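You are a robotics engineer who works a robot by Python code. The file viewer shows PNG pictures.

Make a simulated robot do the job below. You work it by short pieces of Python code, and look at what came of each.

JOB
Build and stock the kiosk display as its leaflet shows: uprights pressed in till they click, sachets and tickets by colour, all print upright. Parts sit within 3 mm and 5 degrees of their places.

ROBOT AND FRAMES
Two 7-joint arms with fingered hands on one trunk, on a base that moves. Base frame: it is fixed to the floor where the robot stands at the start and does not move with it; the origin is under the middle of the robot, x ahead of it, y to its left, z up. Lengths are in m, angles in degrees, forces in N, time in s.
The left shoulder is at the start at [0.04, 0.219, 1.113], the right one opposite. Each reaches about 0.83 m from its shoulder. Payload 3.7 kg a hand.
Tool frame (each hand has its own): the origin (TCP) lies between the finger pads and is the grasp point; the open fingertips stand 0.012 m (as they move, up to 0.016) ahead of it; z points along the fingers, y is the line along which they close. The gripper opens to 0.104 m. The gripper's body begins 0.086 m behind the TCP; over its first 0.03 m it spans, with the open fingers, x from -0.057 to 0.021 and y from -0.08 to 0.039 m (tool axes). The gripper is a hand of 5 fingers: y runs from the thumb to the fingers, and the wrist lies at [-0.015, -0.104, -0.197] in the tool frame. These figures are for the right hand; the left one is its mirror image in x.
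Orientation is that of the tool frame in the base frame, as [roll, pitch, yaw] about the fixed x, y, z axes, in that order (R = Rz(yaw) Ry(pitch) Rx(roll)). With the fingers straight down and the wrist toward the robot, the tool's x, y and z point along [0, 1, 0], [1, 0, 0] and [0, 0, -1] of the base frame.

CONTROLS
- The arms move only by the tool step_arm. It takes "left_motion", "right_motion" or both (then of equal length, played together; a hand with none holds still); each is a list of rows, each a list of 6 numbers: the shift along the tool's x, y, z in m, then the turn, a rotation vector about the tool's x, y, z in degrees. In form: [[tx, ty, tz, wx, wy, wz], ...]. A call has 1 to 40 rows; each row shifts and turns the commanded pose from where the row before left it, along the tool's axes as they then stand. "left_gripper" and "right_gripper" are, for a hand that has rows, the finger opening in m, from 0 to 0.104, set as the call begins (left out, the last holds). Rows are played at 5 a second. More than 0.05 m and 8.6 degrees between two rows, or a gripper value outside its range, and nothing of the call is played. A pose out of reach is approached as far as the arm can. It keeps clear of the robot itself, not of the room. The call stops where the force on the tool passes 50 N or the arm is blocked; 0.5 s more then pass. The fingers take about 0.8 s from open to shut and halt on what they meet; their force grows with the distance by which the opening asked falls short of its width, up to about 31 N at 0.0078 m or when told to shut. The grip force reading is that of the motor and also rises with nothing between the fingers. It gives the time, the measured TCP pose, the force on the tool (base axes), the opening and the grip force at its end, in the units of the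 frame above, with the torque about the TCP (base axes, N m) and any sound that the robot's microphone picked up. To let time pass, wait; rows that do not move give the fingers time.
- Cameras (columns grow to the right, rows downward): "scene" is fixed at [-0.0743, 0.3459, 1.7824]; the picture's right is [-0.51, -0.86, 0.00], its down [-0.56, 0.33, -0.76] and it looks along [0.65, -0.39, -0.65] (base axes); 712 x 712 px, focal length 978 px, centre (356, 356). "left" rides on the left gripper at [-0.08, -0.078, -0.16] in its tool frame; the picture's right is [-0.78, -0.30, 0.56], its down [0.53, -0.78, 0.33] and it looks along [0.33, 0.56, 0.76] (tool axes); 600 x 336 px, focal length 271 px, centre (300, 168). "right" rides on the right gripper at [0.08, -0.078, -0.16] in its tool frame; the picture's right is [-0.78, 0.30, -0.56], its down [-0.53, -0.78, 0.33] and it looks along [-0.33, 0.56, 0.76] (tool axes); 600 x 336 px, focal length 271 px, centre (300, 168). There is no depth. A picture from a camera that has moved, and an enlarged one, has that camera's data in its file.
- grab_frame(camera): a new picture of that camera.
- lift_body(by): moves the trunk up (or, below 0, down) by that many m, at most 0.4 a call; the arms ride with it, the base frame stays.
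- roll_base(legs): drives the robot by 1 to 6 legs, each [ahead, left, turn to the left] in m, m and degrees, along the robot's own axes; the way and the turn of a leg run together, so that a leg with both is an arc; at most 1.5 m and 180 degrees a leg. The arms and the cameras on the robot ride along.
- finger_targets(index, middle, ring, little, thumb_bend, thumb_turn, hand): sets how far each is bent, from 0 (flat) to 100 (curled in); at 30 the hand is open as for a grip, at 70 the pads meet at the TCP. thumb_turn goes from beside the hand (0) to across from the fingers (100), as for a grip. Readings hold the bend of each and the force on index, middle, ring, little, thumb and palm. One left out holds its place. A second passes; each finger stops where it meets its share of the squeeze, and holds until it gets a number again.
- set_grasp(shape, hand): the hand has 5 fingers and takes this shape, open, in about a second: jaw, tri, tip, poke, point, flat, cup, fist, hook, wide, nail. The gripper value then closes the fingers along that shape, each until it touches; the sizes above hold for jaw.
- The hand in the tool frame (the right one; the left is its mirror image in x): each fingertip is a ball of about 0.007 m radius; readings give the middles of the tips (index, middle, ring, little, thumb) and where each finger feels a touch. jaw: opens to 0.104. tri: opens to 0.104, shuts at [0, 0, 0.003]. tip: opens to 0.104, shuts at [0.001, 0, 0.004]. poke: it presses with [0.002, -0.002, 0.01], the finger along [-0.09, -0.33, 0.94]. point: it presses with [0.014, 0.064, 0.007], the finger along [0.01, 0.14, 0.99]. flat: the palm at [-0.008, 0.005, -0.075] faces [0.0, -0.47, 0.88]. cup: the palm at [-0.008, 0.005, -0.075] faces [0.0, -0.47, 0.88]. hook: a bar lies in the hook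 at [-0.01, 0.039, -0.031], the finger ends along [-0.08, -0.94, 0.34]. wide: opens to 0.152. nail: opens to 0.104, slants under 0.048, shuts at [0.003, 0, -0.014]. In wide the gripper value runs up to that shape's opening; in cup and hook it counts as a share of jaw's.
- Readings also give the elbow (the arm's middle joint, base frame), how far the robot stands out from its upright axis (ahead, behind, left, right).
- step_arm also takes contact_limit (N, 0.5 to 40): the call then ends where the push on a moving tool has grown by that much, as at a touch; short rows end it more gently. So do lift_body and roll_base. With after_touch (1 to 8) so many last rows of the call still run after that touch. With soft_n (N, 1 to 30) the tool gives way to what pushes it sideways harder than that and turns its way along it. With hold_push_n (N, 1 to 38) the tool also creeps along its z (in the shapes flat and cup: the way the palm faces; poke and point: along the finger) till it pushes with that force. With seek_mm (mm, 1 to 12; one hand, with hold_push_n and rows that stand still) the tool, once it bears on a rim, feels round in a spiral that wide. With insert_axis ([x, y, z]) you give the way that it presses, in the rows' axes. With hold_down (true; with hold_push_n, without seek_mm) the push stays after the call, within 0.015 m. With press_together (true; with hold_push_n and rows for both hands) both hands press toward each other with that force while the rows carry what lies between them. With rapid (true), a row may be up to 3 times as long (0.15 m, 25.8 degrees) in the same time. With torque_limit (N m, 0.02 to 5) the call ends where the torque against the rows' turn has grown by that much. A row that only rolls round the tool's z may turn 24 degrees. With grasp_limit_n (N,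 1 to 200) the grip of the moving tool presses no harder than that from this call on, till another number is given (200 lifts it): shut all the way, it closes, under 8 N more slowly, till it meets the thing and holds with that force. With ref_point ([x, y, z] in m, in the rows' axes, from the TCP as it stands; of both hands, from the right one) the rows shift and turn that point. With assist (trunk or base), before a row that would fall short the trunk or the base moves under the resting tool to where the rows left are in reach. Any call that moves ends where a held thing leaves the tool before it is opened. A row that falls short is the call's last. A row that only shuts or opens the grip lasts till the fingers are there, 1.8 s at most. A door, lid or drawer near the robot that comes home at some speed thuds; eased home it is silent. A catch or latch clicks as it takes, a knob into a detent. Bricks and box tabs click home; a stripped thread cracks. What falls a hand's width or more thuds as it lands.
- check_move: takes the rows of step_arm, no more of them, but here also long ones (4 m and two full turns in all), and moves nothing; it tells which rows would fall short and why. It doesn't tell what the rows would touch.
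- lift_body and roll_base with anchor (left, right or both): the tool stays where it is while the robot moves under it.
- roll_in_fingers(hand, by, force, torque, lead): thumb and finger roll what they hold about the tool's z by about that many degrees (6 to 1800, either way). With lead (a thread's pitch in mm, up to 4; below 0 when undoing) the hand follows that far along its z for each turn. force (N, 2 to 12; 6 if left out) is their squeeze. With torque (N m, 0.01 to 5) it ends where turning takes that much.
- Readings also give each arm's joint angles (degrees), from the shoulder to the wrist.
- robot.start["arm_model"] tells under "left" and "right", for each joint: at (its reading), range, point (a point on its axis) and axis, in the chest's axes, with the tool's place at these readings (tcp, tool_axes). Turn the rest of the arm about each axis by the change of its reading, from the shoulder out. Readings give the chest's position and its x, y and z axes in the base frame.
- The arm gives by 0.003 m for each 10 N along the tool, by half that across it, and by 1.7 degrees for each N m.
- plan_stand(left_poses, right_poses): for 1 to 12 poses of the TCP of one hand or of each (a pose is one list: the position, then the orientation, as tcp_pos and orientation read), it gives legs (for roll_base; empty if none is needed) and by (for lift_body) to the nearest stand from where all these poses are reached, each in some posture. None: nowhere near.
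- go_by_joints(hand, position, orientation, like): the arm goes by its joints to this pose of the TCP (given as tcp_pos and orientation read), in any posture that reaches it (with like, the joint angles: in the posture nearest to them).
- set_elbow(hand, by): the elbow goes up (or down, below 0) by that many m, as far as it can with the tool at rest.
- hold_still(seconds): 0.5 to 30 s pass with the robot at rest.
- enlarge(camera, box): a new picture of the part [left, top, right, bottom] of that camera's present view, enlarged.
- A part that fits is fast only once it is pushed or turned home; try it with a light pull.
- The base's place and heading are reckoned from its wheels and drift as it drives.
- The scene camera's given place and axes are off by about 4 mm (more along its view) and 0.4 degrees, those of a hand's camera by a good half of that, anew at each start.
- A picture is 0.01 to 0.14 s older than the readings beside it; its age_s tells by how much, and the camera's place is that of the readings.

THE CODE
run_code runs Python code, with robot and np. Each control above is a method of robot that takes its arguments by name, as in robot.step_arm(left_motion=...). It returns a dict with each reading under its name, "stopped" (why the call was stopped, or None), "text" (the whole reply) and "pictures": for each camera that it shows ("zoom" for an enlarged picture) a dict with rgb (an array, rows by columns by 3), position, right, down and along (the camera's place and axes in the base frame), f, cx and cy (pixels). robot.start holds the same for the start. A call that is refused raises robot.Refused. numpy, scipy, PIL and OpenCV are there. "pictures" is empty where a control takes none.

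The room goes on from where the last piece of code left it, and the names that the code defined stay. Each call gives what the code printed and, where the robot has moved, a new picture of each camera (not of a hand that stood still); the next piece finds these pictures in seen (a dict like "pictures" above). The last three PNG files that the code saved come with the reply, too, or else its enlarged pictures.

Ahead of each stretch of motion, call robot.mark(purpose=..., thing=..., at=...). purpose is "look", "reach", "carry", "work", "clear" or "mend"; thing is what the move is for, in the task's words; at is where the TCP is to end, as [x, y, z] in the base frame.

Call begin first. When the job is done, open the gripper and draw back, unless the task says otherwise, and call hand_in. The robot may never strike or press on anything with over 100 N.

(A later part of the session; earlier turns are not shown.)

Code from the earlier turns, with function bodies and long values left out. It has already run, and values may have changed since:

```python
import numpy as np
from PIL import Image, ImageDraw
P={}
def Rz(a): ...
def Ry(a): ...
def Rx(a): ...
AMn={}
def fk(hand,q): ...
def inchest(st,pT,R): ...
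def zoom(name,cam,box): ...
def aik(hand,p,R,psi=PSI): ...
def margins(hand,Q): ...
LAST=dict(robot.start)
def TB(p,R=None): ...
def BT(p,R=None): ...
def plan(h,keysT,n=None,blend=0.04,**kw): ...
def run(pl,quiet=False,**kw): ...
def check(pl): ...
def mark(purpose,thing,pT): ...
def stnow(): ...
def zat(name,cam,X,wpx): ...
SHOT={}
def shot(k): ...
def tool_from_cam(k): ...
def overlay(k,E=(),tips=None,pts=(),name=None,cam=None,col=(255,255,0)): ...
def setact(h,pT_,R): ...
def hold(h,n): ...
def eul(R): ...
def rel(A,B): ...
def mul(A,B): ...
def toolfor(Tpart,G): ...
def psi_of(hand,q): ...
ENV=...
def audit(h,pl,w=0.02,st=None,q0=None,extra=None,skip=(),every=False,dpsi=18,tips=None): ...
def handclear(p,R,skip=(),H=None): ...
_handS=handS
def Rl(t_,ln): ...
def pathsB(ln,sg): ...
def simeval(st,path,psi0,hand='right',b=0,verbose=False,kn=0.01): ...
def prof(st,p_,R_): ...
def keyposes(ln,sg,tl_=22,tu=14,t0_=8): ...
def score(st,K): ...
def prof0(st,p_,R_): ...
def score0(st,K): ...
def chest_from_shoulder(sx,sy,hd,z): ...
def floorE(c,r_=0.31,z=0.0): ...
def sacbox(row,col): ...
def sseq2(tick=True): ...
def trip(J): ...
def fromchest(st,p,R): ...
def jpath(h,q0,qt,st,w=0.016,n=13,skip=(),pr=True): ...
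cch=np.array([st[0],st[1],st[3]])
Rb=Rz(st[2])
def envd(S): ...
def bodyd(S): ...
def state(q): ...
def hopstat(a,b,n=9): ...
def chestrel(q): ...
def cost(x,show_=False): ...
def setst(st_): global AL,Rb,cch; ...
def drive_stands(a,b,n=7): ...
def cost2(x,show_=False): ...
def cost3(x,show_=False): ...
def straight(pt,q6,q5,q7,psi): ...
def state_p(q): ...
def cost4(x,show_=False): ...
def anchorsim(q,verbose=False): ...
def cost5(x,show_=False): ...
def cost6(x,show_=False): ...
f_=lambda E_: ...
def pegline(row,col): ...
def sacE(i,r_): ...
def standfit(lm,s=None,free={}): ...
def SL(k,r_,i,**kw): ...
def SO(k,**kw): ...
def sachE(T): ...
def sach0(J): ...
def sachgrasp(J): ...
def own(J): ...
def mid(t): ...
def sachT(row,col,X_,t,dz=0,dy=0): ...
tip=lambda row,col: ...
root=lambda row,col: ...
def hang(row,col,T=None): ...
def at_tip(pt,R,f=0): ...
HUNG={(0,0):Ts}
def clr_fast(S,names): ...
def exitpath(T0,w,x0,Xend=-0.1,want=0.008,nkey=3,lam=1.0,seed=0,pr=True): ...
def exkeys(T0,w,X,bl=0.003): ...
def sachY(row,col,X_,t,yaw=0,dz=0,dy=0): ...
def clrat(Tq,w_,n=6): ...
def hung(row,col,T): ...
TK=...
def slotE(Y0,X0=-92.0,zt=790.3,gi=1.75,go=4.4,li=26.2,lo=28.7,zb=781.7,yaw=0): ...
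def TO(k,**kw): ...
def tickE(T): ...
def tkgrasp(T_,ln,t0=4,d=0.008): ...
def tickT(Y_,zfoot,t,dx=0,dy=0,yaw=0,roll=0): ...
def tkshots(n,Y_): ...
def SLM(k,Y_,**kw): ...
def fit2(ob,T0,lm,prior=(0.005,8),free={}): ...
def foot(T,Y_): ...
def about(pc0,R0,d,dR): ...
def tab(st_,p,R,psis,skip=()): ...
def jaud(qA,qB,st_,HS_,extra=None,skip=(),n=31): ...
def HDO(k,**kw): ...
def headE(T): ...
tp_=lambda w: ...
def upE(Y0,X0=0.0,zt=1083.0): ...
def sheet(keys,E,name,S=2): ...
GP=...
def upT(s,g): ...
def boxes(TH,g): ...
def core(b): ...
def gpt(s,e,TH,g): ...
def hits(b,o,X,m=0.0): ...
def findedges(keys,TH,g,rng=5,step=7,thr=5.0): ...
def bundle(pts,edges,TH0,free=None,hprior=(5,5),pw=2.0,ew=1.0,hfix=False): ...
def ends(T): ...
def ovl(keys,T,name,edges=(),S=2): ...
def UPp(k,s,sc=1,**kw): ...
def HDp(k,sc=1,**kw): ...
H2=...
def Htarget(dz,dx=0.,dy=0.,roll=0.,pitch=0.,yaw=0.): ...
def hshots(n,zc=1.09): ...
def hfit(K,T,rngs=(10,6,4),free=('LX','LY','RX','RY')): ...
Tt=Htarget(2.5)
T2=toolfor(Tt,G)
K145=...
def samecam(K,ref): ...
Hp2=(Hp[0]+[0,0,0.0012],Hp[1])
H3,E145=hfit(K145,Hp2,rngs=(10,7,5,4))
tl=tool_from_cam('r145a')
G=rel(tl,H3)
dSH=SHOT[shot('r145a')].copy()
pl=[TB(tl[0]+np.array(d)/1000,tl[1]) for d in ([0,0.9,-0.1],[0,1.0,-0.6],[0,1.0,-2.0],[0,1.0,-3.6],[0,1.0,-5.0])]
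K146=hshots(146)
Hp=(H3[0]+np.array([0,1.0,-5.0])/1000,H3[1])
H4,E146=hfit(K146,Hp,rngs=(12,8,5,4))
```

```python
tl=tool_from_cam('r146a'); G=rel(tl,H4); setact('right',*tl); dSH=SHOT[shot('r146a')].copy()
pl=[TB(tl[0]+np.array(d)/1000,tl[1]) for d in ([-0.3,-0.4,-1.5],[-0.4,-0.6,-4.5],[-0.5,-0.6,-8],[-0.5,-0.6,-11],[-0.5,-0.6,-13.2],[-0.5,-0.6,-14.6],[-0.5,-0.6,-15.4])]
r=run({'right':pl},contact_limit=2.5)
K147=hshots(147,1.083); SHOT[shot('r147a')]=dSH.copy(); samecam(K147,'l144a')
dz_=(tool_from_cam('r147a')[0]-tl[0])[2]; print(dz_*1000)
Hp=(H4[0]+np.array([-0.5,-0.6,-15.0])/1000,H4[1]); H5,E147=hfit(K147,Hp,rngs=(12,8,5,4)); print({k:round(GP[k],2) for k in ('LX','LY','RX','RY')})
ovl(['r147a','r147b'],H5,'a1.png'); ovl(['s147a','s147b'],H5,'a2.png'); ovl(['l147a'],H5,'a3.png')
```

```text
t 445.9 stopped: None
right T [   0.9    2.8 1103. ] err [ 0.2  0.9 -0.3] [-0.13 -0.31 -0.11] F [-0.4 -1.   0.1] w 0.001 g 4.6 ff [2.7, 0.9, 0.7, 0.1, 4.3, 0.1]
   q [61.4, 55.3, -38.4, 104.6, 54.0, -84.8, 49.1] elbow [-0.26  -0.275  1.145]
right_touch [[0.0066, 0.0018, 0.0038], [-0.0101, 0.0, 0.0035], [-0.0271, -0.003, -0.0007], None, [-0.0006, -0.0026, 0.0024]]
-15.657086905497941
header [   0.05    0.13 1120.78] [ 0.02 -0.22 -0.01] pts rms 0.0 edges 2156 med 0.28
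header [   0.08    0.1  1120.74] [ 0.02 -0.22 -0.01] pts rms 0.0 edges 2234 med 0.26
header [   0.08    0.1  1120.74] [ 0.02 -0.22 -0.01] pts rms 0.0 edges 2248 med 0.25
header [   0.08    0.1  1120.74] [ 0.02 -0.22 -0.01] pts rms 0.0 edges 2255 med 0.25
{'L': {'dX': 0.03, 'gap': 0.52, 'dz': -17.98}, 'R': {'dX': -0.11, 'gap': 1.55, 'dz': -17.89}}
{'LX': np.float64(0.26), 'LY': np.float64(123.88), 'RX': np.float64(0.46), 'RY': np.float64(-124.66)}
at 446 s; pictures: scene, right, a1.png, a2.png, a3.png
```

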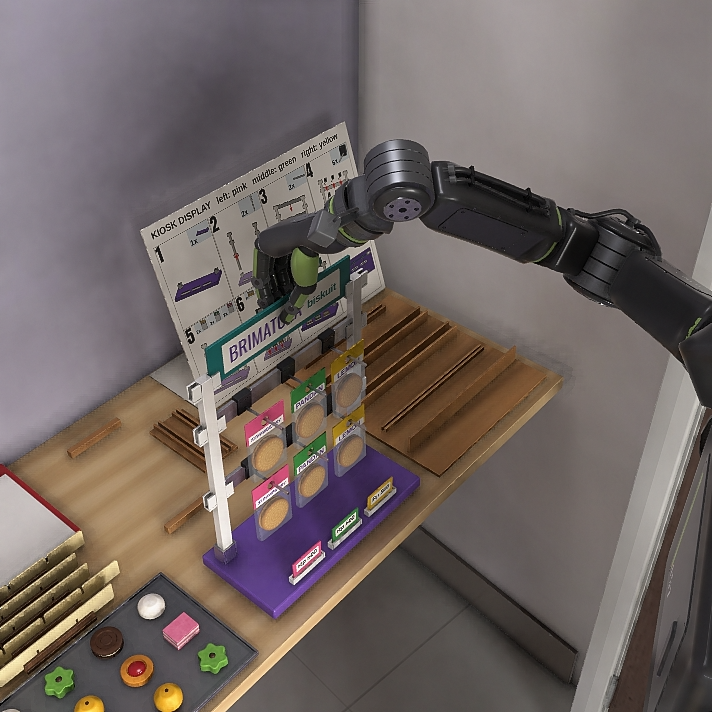

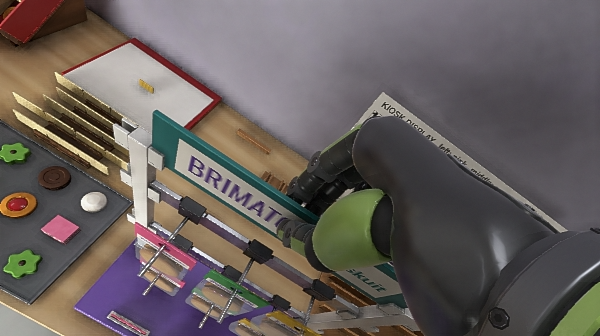

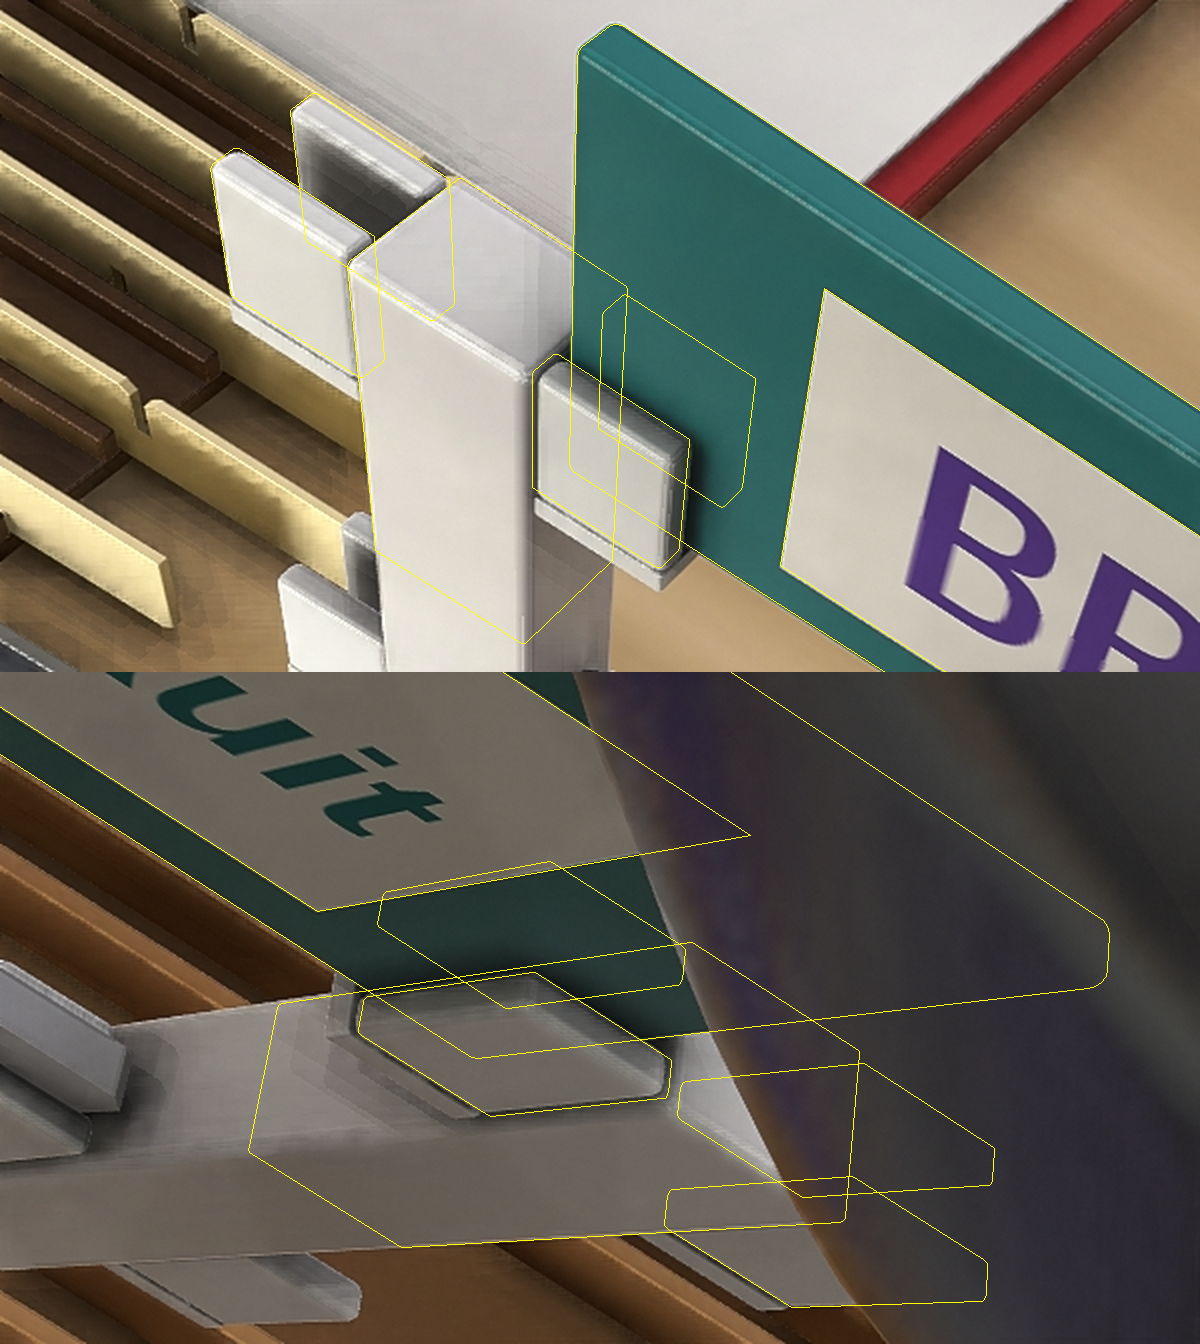

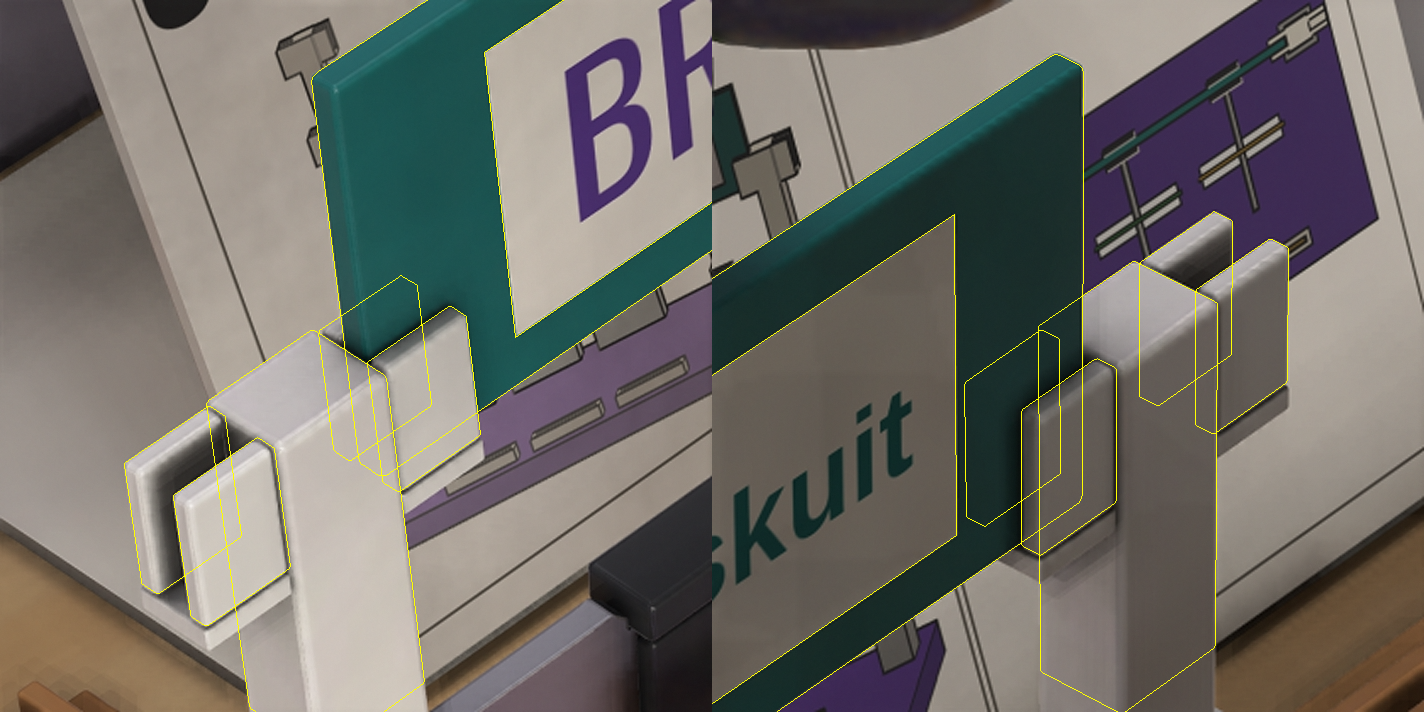

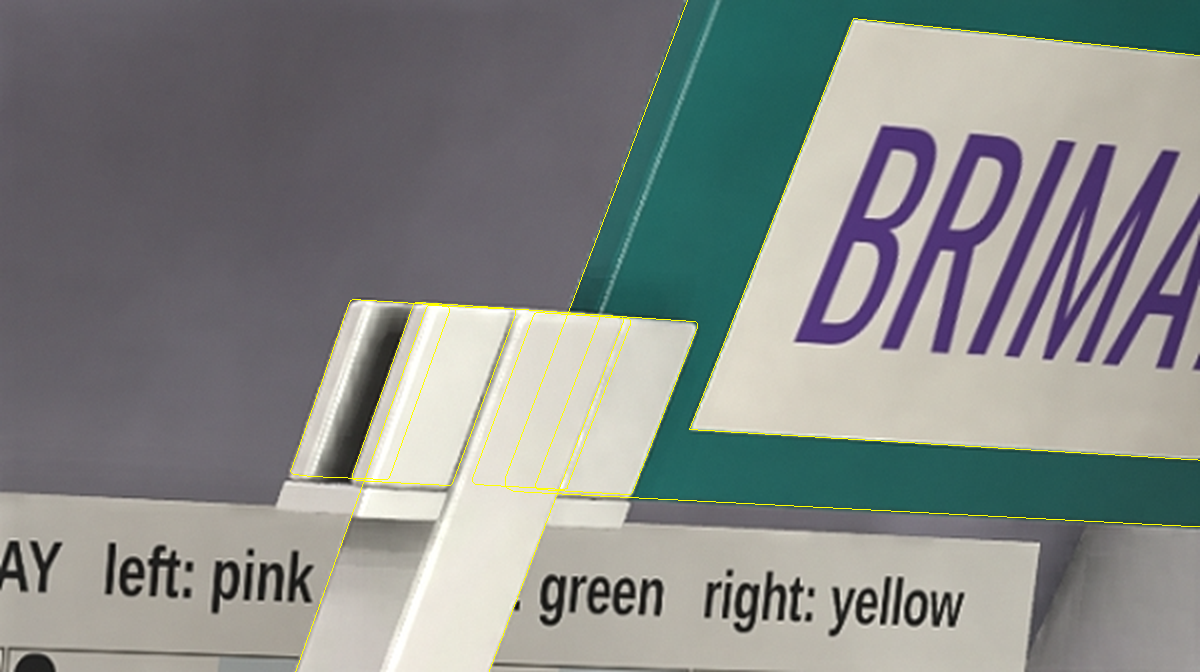

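```python
tl=tool_from_cam('r147a'); setact('right',*tl)
ENV['headerD']=([-2,-115.5,1065.7],[2.3,115.7,1121])
pl=plan('right',[(tl[0]+[0,0,0.024],tl[1],0.008),(tl[0]+[-0.003,0.004,0.046],Ry(-4)@tl[1])],v=0.014,slow_start=0.015); print(len(pl))
audit('right',pl,dpsi=3,tips=tp_(0.024))
if check({'right':pl}):
    mark('clear','header',BT(pl[-1][0]))
    r=run({'right':hold('right',3)},right_gripper=0.024); print(LAST['right_fingertips'])
    if not r['stopped'] and LAST['right_width']>0.018:
        r=run({'right':pl}); print('psi',psi_of('right',LAST['right_joint angles']))
        K148=hshots(148,1.083); samecam(K148,'l144a'); SHOT[shot('r148a')]=dSH.copy()
        H6,E148=hfit([k for k in K148 if k[0]!='r'],H5,rngs=(8,5,4)); print({k:round(GP[k],2) for k in ('LX','LY','RX','RY')})
        zat('s148','scene',[-0.093,0,0.80],150); overlay('s148',sum([tickE(TK[i]['done']) for i in range(3)],[]))
        ovl(['s148a','s148b'],H6,'a2.png')
```

```text
6
audit: joint margin (28, 2) end q [ 66  55 -38 106  53 -87  49] psi 54 {'hand/headerD': (9, 0), 'arm/door': (17, 0), 'hand/upRp2': (67, 0), 'hand/hk1+0': (69, 0), 'hand/railUp': (71, 0), 'hand/sc1+0': (76, 0)}
{'right': 6} every row is in reach
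t 447.6 stopped: None
right T [   0.8    2.9 1102.7] err [ 0.5  0.7 -0.5] [-0.14 -0.02 -0.13] F [-0.1  0.7 -0.4] w 0.0244 g 0.2 ff [0.1, 0.0, 0.1, 0.0, 0.0, 0.1]
   q [61.4, 55.3, -38.4, 104.6, 54.0, -84.8, 49.1] elbow [-0.26  -0.275  1.145]
[[0.0062, 0.0186, 0.0037], [-0.0107, 0.019, 0.0041], [-0.0271, 0.0186, -0.0001], [-0.0415, 0.0199, -0.0129], [0.0003, -0.02, 0.0029]]
t 449.1 stopped: None
right T [  -2.6    6.  1148.5] err [ 0.1 -0.2 -0.7] [-0.19 -0.12 -0.04] F [ 0.2 -0.5 -0.1] w 0.0244 g 0.1 ff [0.1, 0.1, 0.0, 0.0, 0.1, 0.0]
   q [66.3, 54.3, -37.5, 106.4, 53.1, -88.7, 49.2] elbow [-0.253 -0.27   1.157]
psi 52.82722171949763
header [   0.33    0.02 1120.66] [ 0.03 -0.05 -0.  ] pts rms 0.0 edges 1837 med 0.21
header [   0.34    0.02 1120.65] [ 0.02 -0.06 -0.01] pts rms 0.0 edges 1861 med 0.24
header [   0.34    0.01 1120.64] [ 0.03 -0.06 -0.  ] pts rms 0.0 edges 1863 med 0.24
{'L': {'dX': 0.2, 'gap': 0.67, 'dz': -18.07}, 'R': {'dX': 0.01, 'gap': 1.46, 'dz': -17.99}}
{'LX': np.float64(0.19), 'LY': np.float64(123.94), 'RX': np.float64(0.47), 'RY': np.float64(-124.66)}
at 449 s; pictures: scene, right, ov_s148.png, a2.png
```

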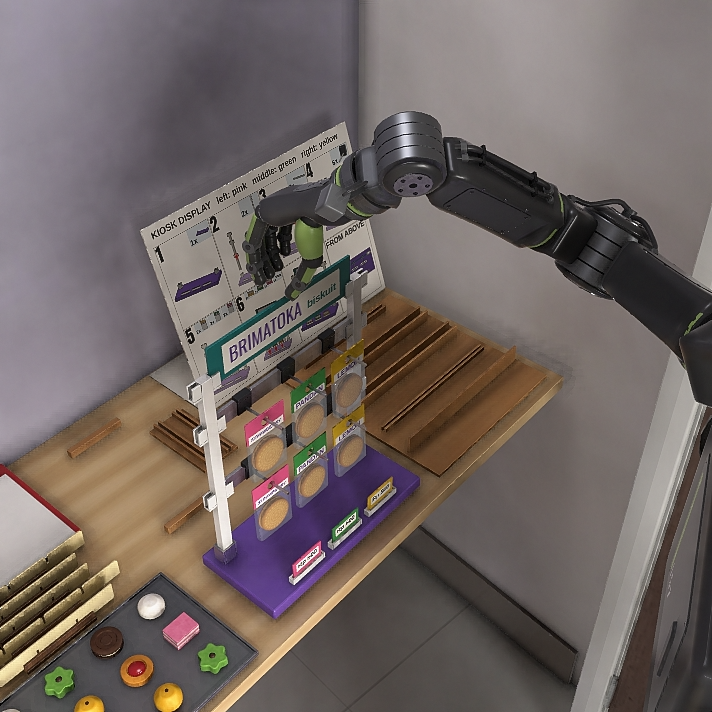

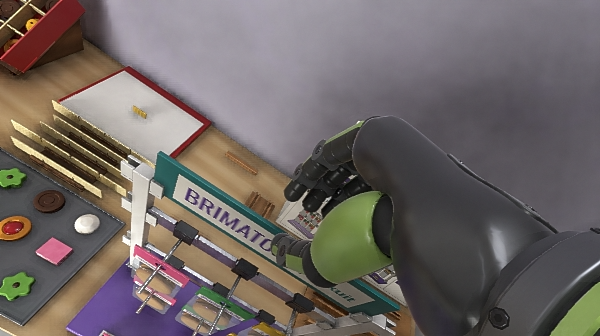

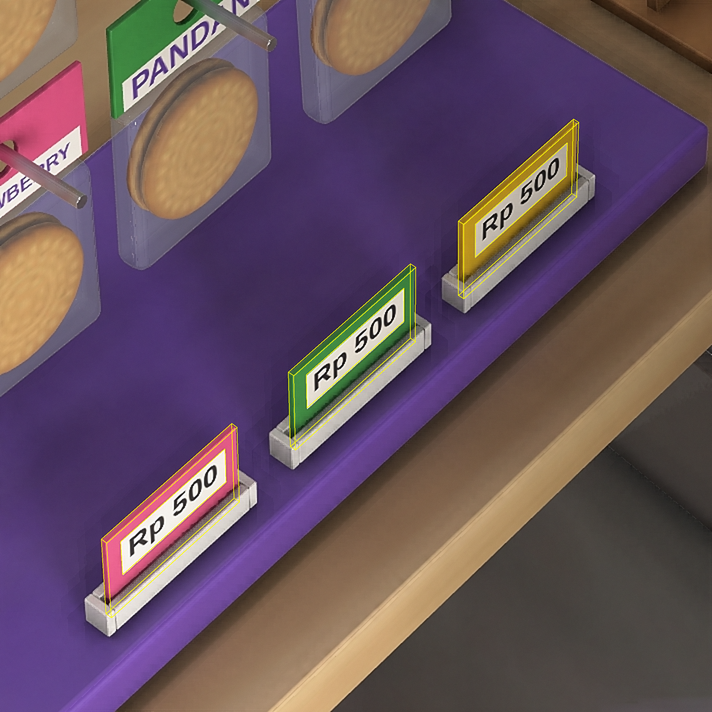

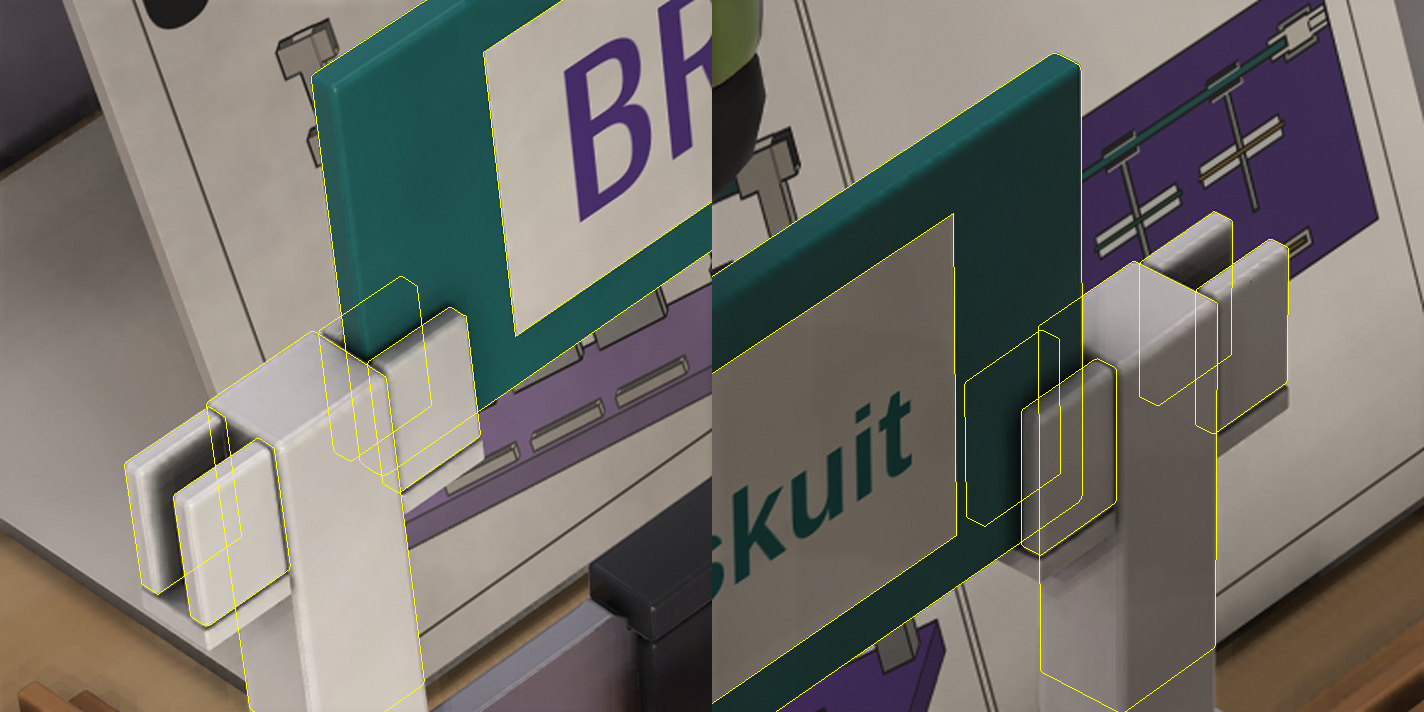

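```python
print({k:((v[0]*1000).round(1),eul(v[1])) for k,v in HUNG.items()})
zat('s149','scene',[-0.03,0,0.93],230); zat('l149','left',[-0.03,0,0.93],260)
ES=sum([sachE(v) for v in HUNG.values()],[])
sheet(['s149'],ES,'a1.png'); sheet(['l149'],ES,'a2.png')
zoom('s149l','scene',[280,235,390,345]); Image.fromarray(P['s149l']['rgb']).save('a3.png')
```

```text
{(0, 0): (array([-33.1,  -1.6, 896.2]), array([0.74, 1.97, 0.5 ])), (0, -1): (array([-36.1, -71.6, 896.6]), array([-1.56,  1.54, -1.5 ])), (0, 1): (array([-34.9,  70.9, 897. ]), array([-0.21,  1.35, -1.46])), (1, 1): (array([ -35.6,   72.4, 1006.7]), array([ 0.82,  1.57, -1.74])), (1, 0): (array([ -36.5,   -0.2, 1007.4]), array([1.08, 3.68, 0.33])), (1, -1): (array([ -36.8,  -69.9, 1007. ]), array([-1.15,  3.69,  0.25]))}
at 449 s; pictures: a1.png, a2.png, a3.png
```

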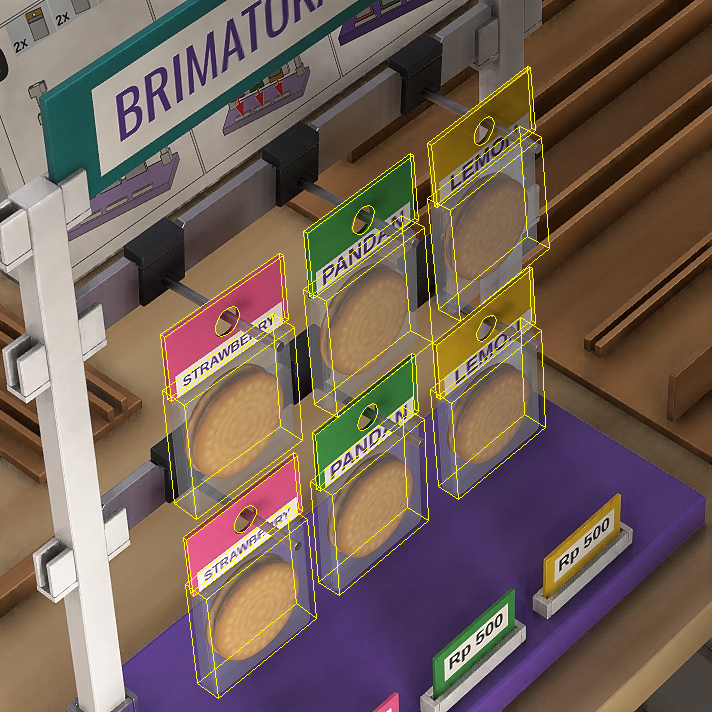

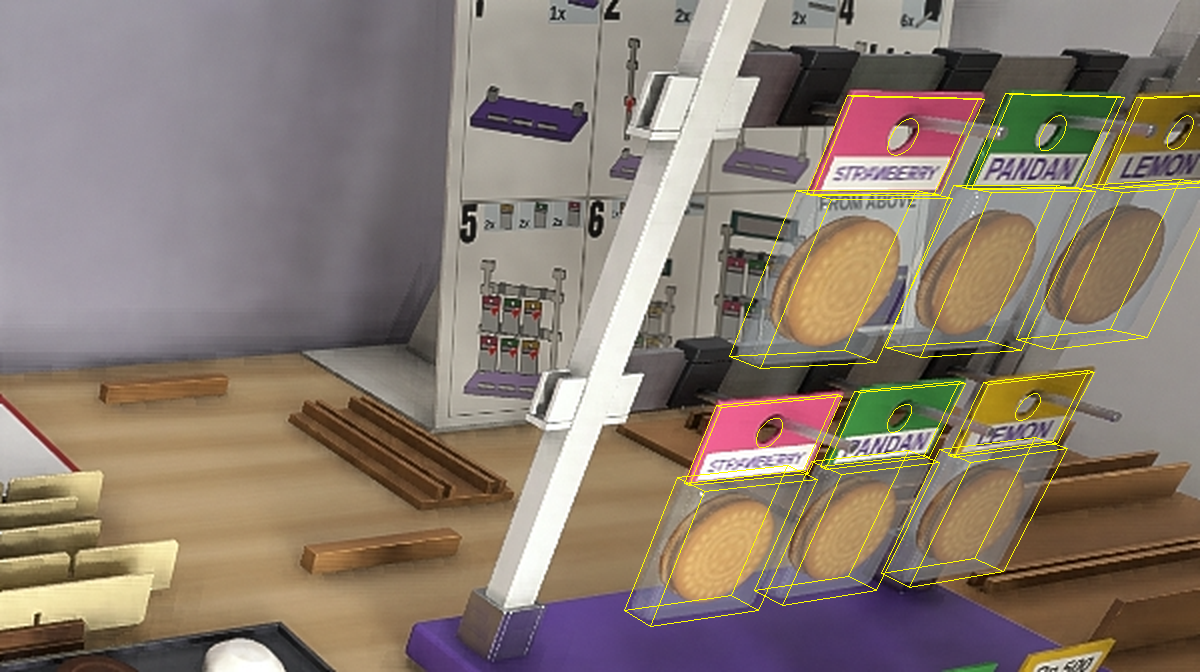

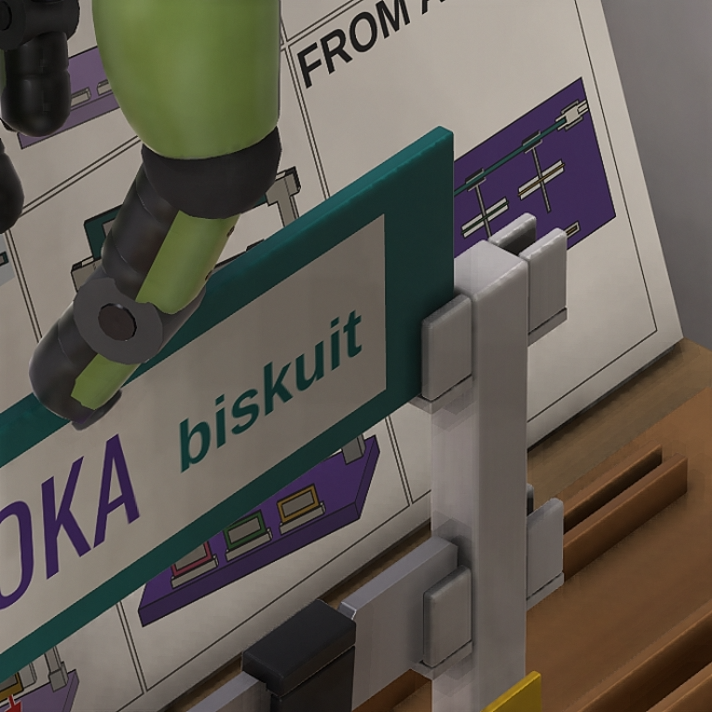

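```python
st=stnow(); setst(st); q0=np.array(LAST['right_joint angles']); HSj=_handS('right',0.024); out=[]
for X_ in (-0.14,-0.17,-0.2):
    for Y_ in (0.03,0.08,0.13):
        for z_ in (1.10,1.15,1.2):
            for t_ in (35,50,65):
                for ya in (10,25):
                    R=Rz(ya)@Rl(t_,10); rr=aik('right',*inchest(st,[X_,Y_,z_],R),np.radians([15,25,35]))
                    if rr is None: continue
                    for j in range(3):
                        q=rr[0][j,0]; m=margins('right',q)
                        if m<26: continue
                        W=jaud(q0,q,st,HSj,n=13); out.append((min(W['arm'][0]-12,W['hand'][0]),X_,Y_,z_,t_,ya,(15,25,35)[j],round(m),q.astype(int),W))
out.sort(key=lambda o:-o[0]); print(len(out))
for o in out[:10]: print(o)
```

```text
0
at 449 s; pictures: none, as the robot has not moved
```

```python
print(AMn['right'][5].T)
rng_=np.random.default_rng(0); rg=AMn['right'][5]; out=[]
for it in range(40000):
    q=q0+rng_.uniform([-50,-35,-15,-5,-50,-10,-45],[10,0,45,20,30,70,10])
    if margins('right',q)<26: continue
    p,R,_,_=fk('right',q); p=Rb@p+cch; R=Rb@R
    if not(p[0]<-0.10 and p[0]>-0.3 and p[2]>1.0): continue
    out.append((np.linalg.norm(q-q0),q,p,R))
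out.sort(key=lambda o:o[0]); print(len(out)); res2=[]
for d,q,p,R in out[:300]:
    W=jaud(q0,q,st,HSj,n=13); res2.append((W['hand'][0]>=16 and W['arm'][0]>=30,d,q,p,R,W))
for ok,d,q,p,R,W in [o for o in res2 if o[0]][:12]: print(round(d),q.astype(int),p.round(3),'z',R[:,2].round(2),'psi',round(psi_of('right',q)),W,handclear(p,R,(),HSj))
```

```text
[[ -66.  -23. -147.    2. -164. -115. -172.]
 [ 170.  147.  147.  144.  164.  115.  172.]]
4692
23 [ 70  41 -41 112  67 -82  51] [-0.121  0.174  1.179] z [-0.1   0.39 -0.92] psi 56 {'arm': (40, 'door', np.float64(0.08)), 'hand': (25, 'headerD', np.float64(0.17))} ('headerD', 94)
24 [ 72  42 -44 113  69 -87  47] [-0.128  0.15   1.159] z [-0.1   0.24 -0.97] psi 59 {'arm': (39, 'door', np.float64(0.08)), 'hand': (22, 'headerD', np.float64(0.17))} ('headerD', 86)
24 [ 70  44 -39 117  66 -77  48] [-0.127  0.169  1.205] z [ 0.02  0.45 -0.89] psi 56 {'arm': (38, 'door', np.float64(0.08)), 'hand': (27, 'headerD', np.float64(0.08))} ('headerD', 116)
24 [ 67  35 -31 113  59 -78  46] [-0.105  0.195  1.235] z [ 0.05  0.55 -0.83] psi 46 {'arm': (42, 'door', np.float64(0.08)), 'hand': (29, 'headerD', np.float64(0.08))} ('headerD', 135)
25 [ 66  39 -26 116  63 -82  53] [-0.116  0.162  1.245] z [ 0.01  0.58 -0.81] psi 43 {'arm': (40, 'door', np.float64(0.08)), 'hand': (30, 'headerD', np.float64(0.08))} ('headerD', 136)
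25 [ 70  32 -40 112  62 -87  47] [-0.141  0.209  1.18 ] z [-0.06  0.34 -0.94] psi 54 {'arm': (43, 'door', np.float64(0.08)), 'hand': (24, 'headerD', np.float64(0.08))} ('headerD', 128)
25 [ 74  41 -50 116  64 -88  45] [-0.135  0.156  1.133] z [-0.01  0.12 -0.99] psi 65 {'arm': (40, 'door', np.float64(0.08)), 'hand': (18, 'headerD', np.float64(0.25))} ('headerD', 87)
26 [ 70  44 -33 109  75 -88  55] [-0.114  0.132  1.204] z [-0.2   0.45 -0.87] psi 48 {'arm': (38, 'door', np.float64(0.08)), 'hand': (26, 'headerD', np.float64(0.08))} ('headerD', 98)
27 [ 71  39 -42 112  72 -86  54] [-0.148  0.179  1.159] z [-0.22  0.33 -0.92] psi 57 {'arm': (41, 'door', np.float64(0.08)), 'hand': (20, 'headerD', np.float64(0.17))} ('headerD', 102)
27 [ 75  40 -22 116  65 -84  49] [-0.12   0.135  1.333] z [ 0.16  0.62 -0.77] psi 36 {'arm': (40, 'door', np.float64(0.08)), 'hand': (39, 'headerD', np.float64(0.08))} ('headerD', 221)
28 [ 67  33 -40 116  54 -77  58] [-0.133  0.234  1.196] z [-0.01  0.55 -0.84] psi 54 {'arm': (43, 'door', np.float64(0.08)), 'hand': (26, 'headerD', np.float64(0.08))} ('headerD', 141)
28 [ 62  31 -29 116  59 -80  51] [-0.137  0.212  1.212] z [-0.06  0.57 -0.82] psi 44 {'arm': (43, 'door', np.float64(0.08)), 'hand': (26, 'headerD', np.float64(0.08))} ('headerD', 140)
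at 449 s; pictures: none, as the robot has not moved
```

```python
qe=np.array([66,30,-36,115,60,-80,50.]); keys=[]
for t in (0.33,0.66,1.0):
    p,R,_,_=fk('right',q0+(qe-q0)*t); keys.append((Rb@p+cch,Rb@R,0.03))
plw=plan('right',keys,slow_start=0.03); print(len(plw),keys[-1][0])
audit('right',plw,dpsi=4,tips=tp_(0.07),every=True); check({'right':plw})
```

```text
11 [-0.1539  0.2378  1.2005]
0 [-0.004  0.01   1.15 ] [ 65  54 -37 106  53 -87  49] 53 27
1 [-0.009  0.023  1.152] [ 66  53 -37 107  54 -87  49] 53 27
2 [-0.021  0.051  1.156] [ 66  51 -37 108  55 -86  49] 53 28
3 [-0.034  0.081  1.16 ] [ 66  48 -38 109  55 -85  50] 53 29
4 [-0.049  0.11   1.166] [ 67  45 -38 110  56 -84  50] 53 31
5 [-0.067  0.138  1.171] [ 67  43 -38 111  57 -82  50] 53 32
6 [-0.085  0.165  1.177] [ 67  40 -38 112  58 -81  50] 53 32
7 [-0.106  0.189  1.184] [ 67  38 -39 113  59 -80  51] 54 31
8 [-0.129  0.212  1.192] [ 68  35 -39 114  60 -78  51] 54 30
9 [-0.147  0.231  1.198] [ 68  33 -39 114  61 -77  51] 54 29
10 [-0.154  0.238  1.201] [ 68  32 -39 115  61 -76  51] 54 29
audit: joint margin (27, 0) end q [ 68  32 -39 115  61 -76  51] psi 54 {'arm/door': (24, 0), 'hand/headerD': (34, 2), 'hand/upLp2': (73, 3), 'hand/upL': (77, 4), 'hand/upRp2': (108, 0), 'hand/hk1+0': (113, 0)}
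{'right': 11} every row is in reach
at 449 s; pictures: scene
```

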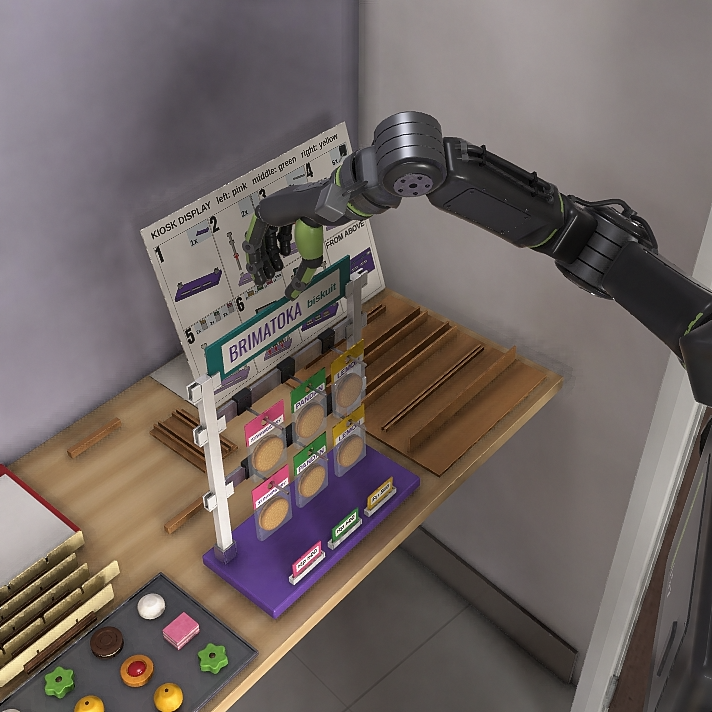

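```python
mark('clear','header',keys[-1][0])
r=run({'right':plw,'left':hold('left',len(plw))},right_gripper=0.07,left_gripper=0.07)
zat('l150','left',[-0.03,0,0.96],330); zat('l150t','left',[-0.093,0,0.80],120); zat('s150','scene',[-0.093,0,0.80],150)
ET=sum([tickE(TK[i]['done']) for i in range(3)],[])
sheet(['l150','l150t'],[],'a1.png'); sheet(['s150'],ET+ES,'a2.png')
```

```text
t 452.3 stopped: None
right T [-152.5  236.  1201. ] err [ 1.3 -1.8  0.5] [-0.15 -0.35 -0.21] F [-0.3  0.1  0.4] w 0.07 g 0.1 ff [0.1, 0.0, 0.0, 0.1, 0.0, 0.0]
   q [67.3, 31.6, -37.9, 115.4, 60.6, -78.5, 51.0] elbow [-0.212 -0.151  1.132]
left T [-191.1  496.   956.3] err [-2.2  1.8  0.6] [-0.24 -0.07 -0.17] F [-0.4 -0.5 -1.1] w 0.0719 g 0.0 ff [0.1, 0.0, 0.1, 0.1, 0.0, 0.0]
   q [41.5, 56.6, -53.9, 78.1, 148.8, -38.2, -46.8] elbow [-0.629  0.6    1.094]
at 452 s; pictures: scene, right, left, a1.png, a2.png
```

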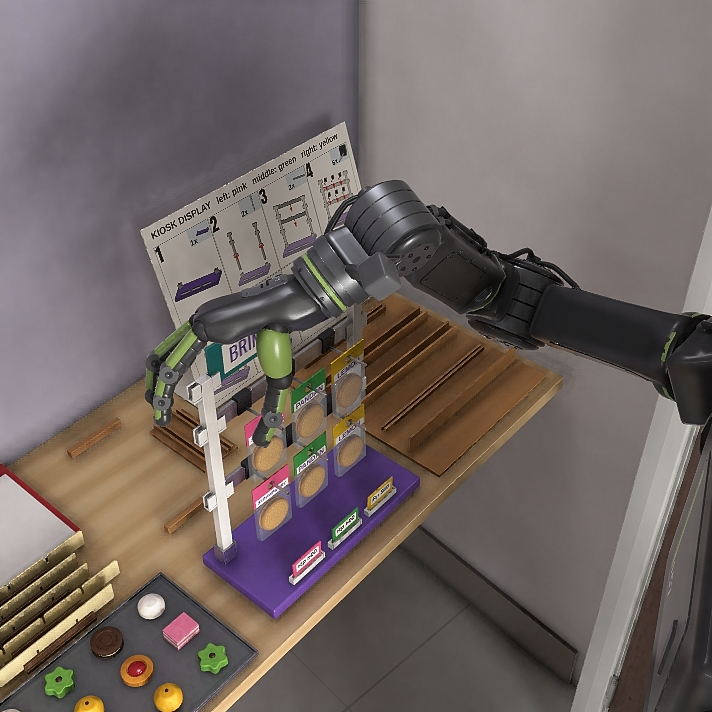

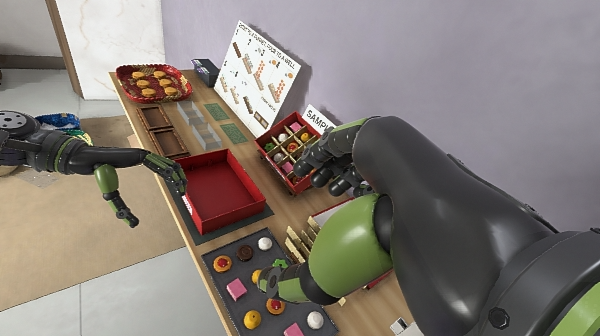

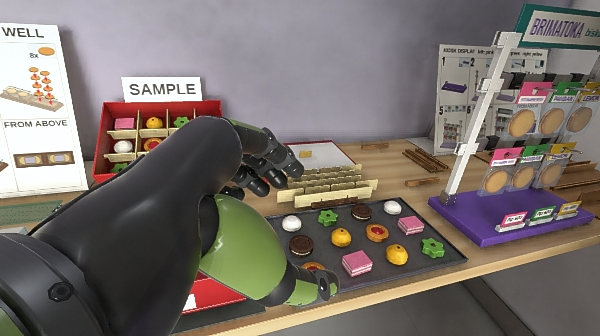

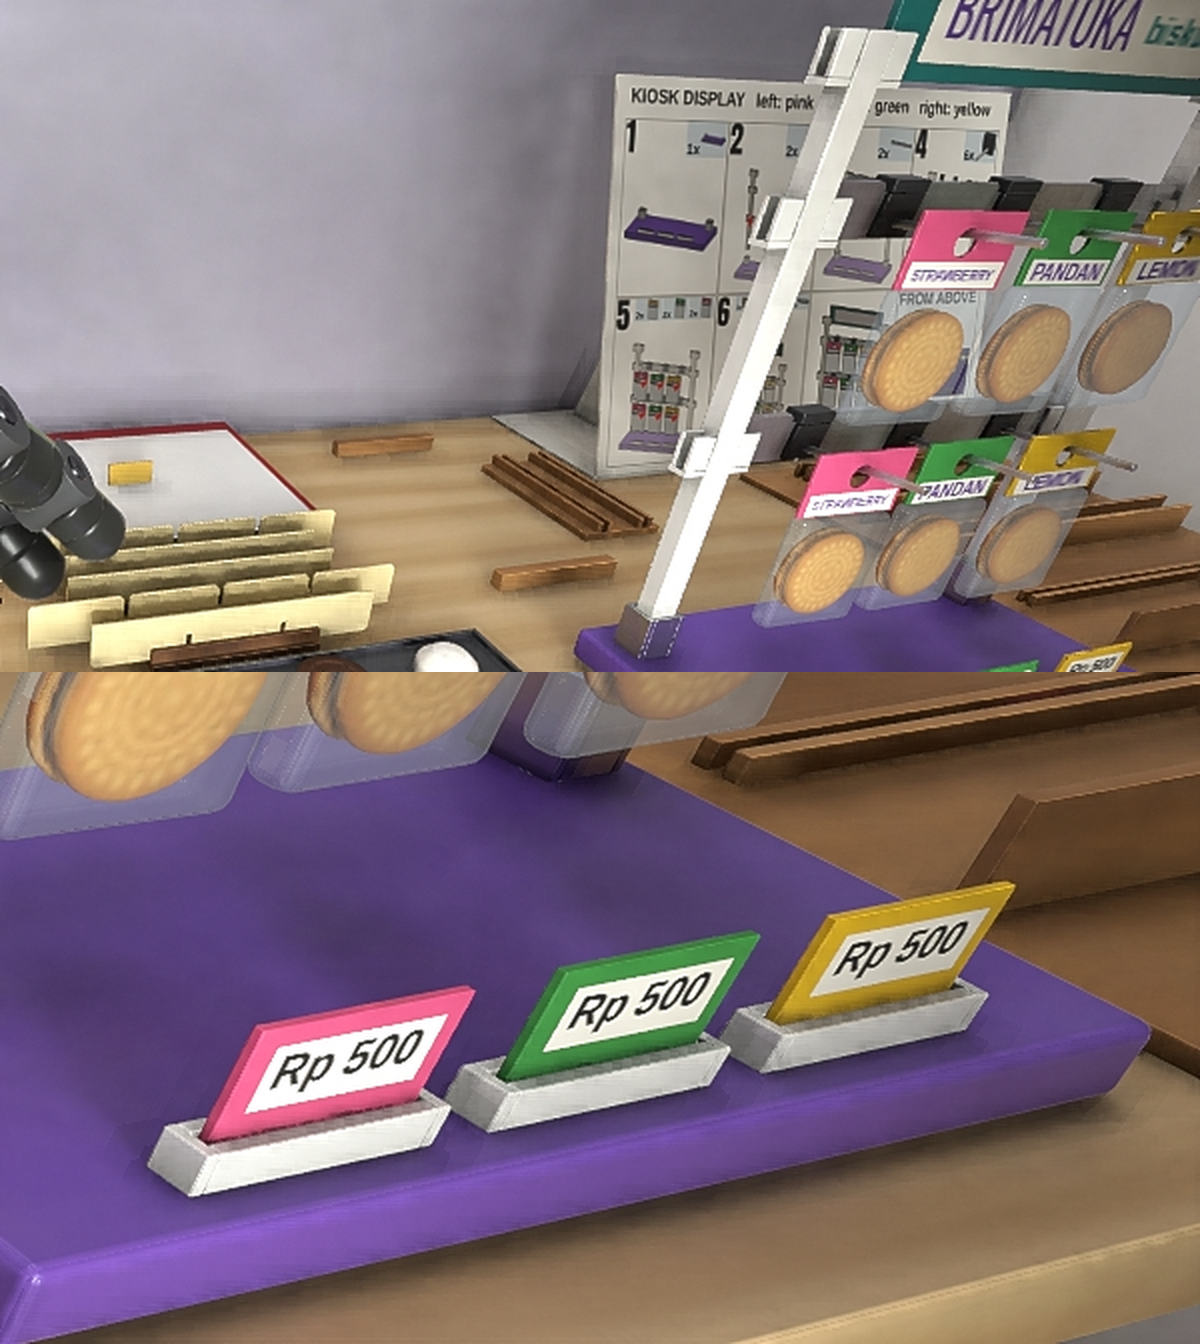

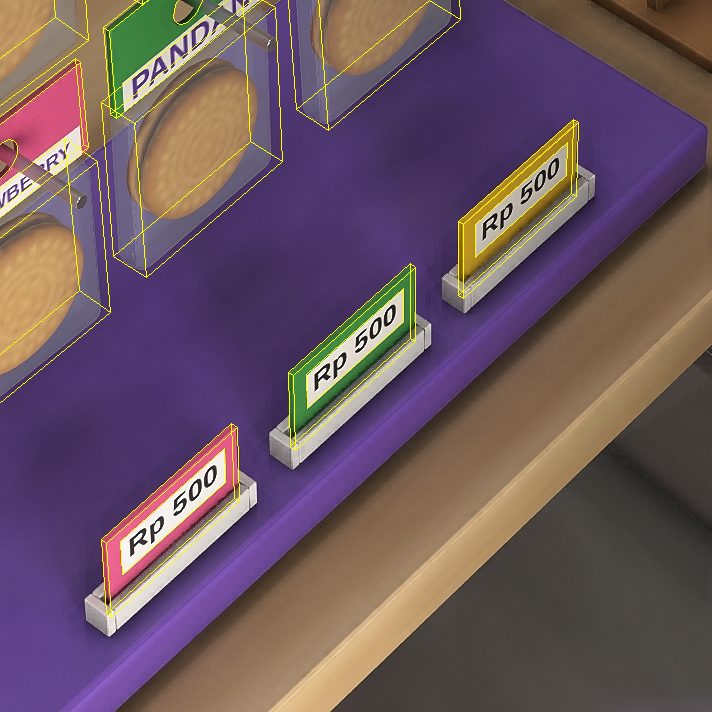

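Request:
hand_in()

```text
Handed in.
```

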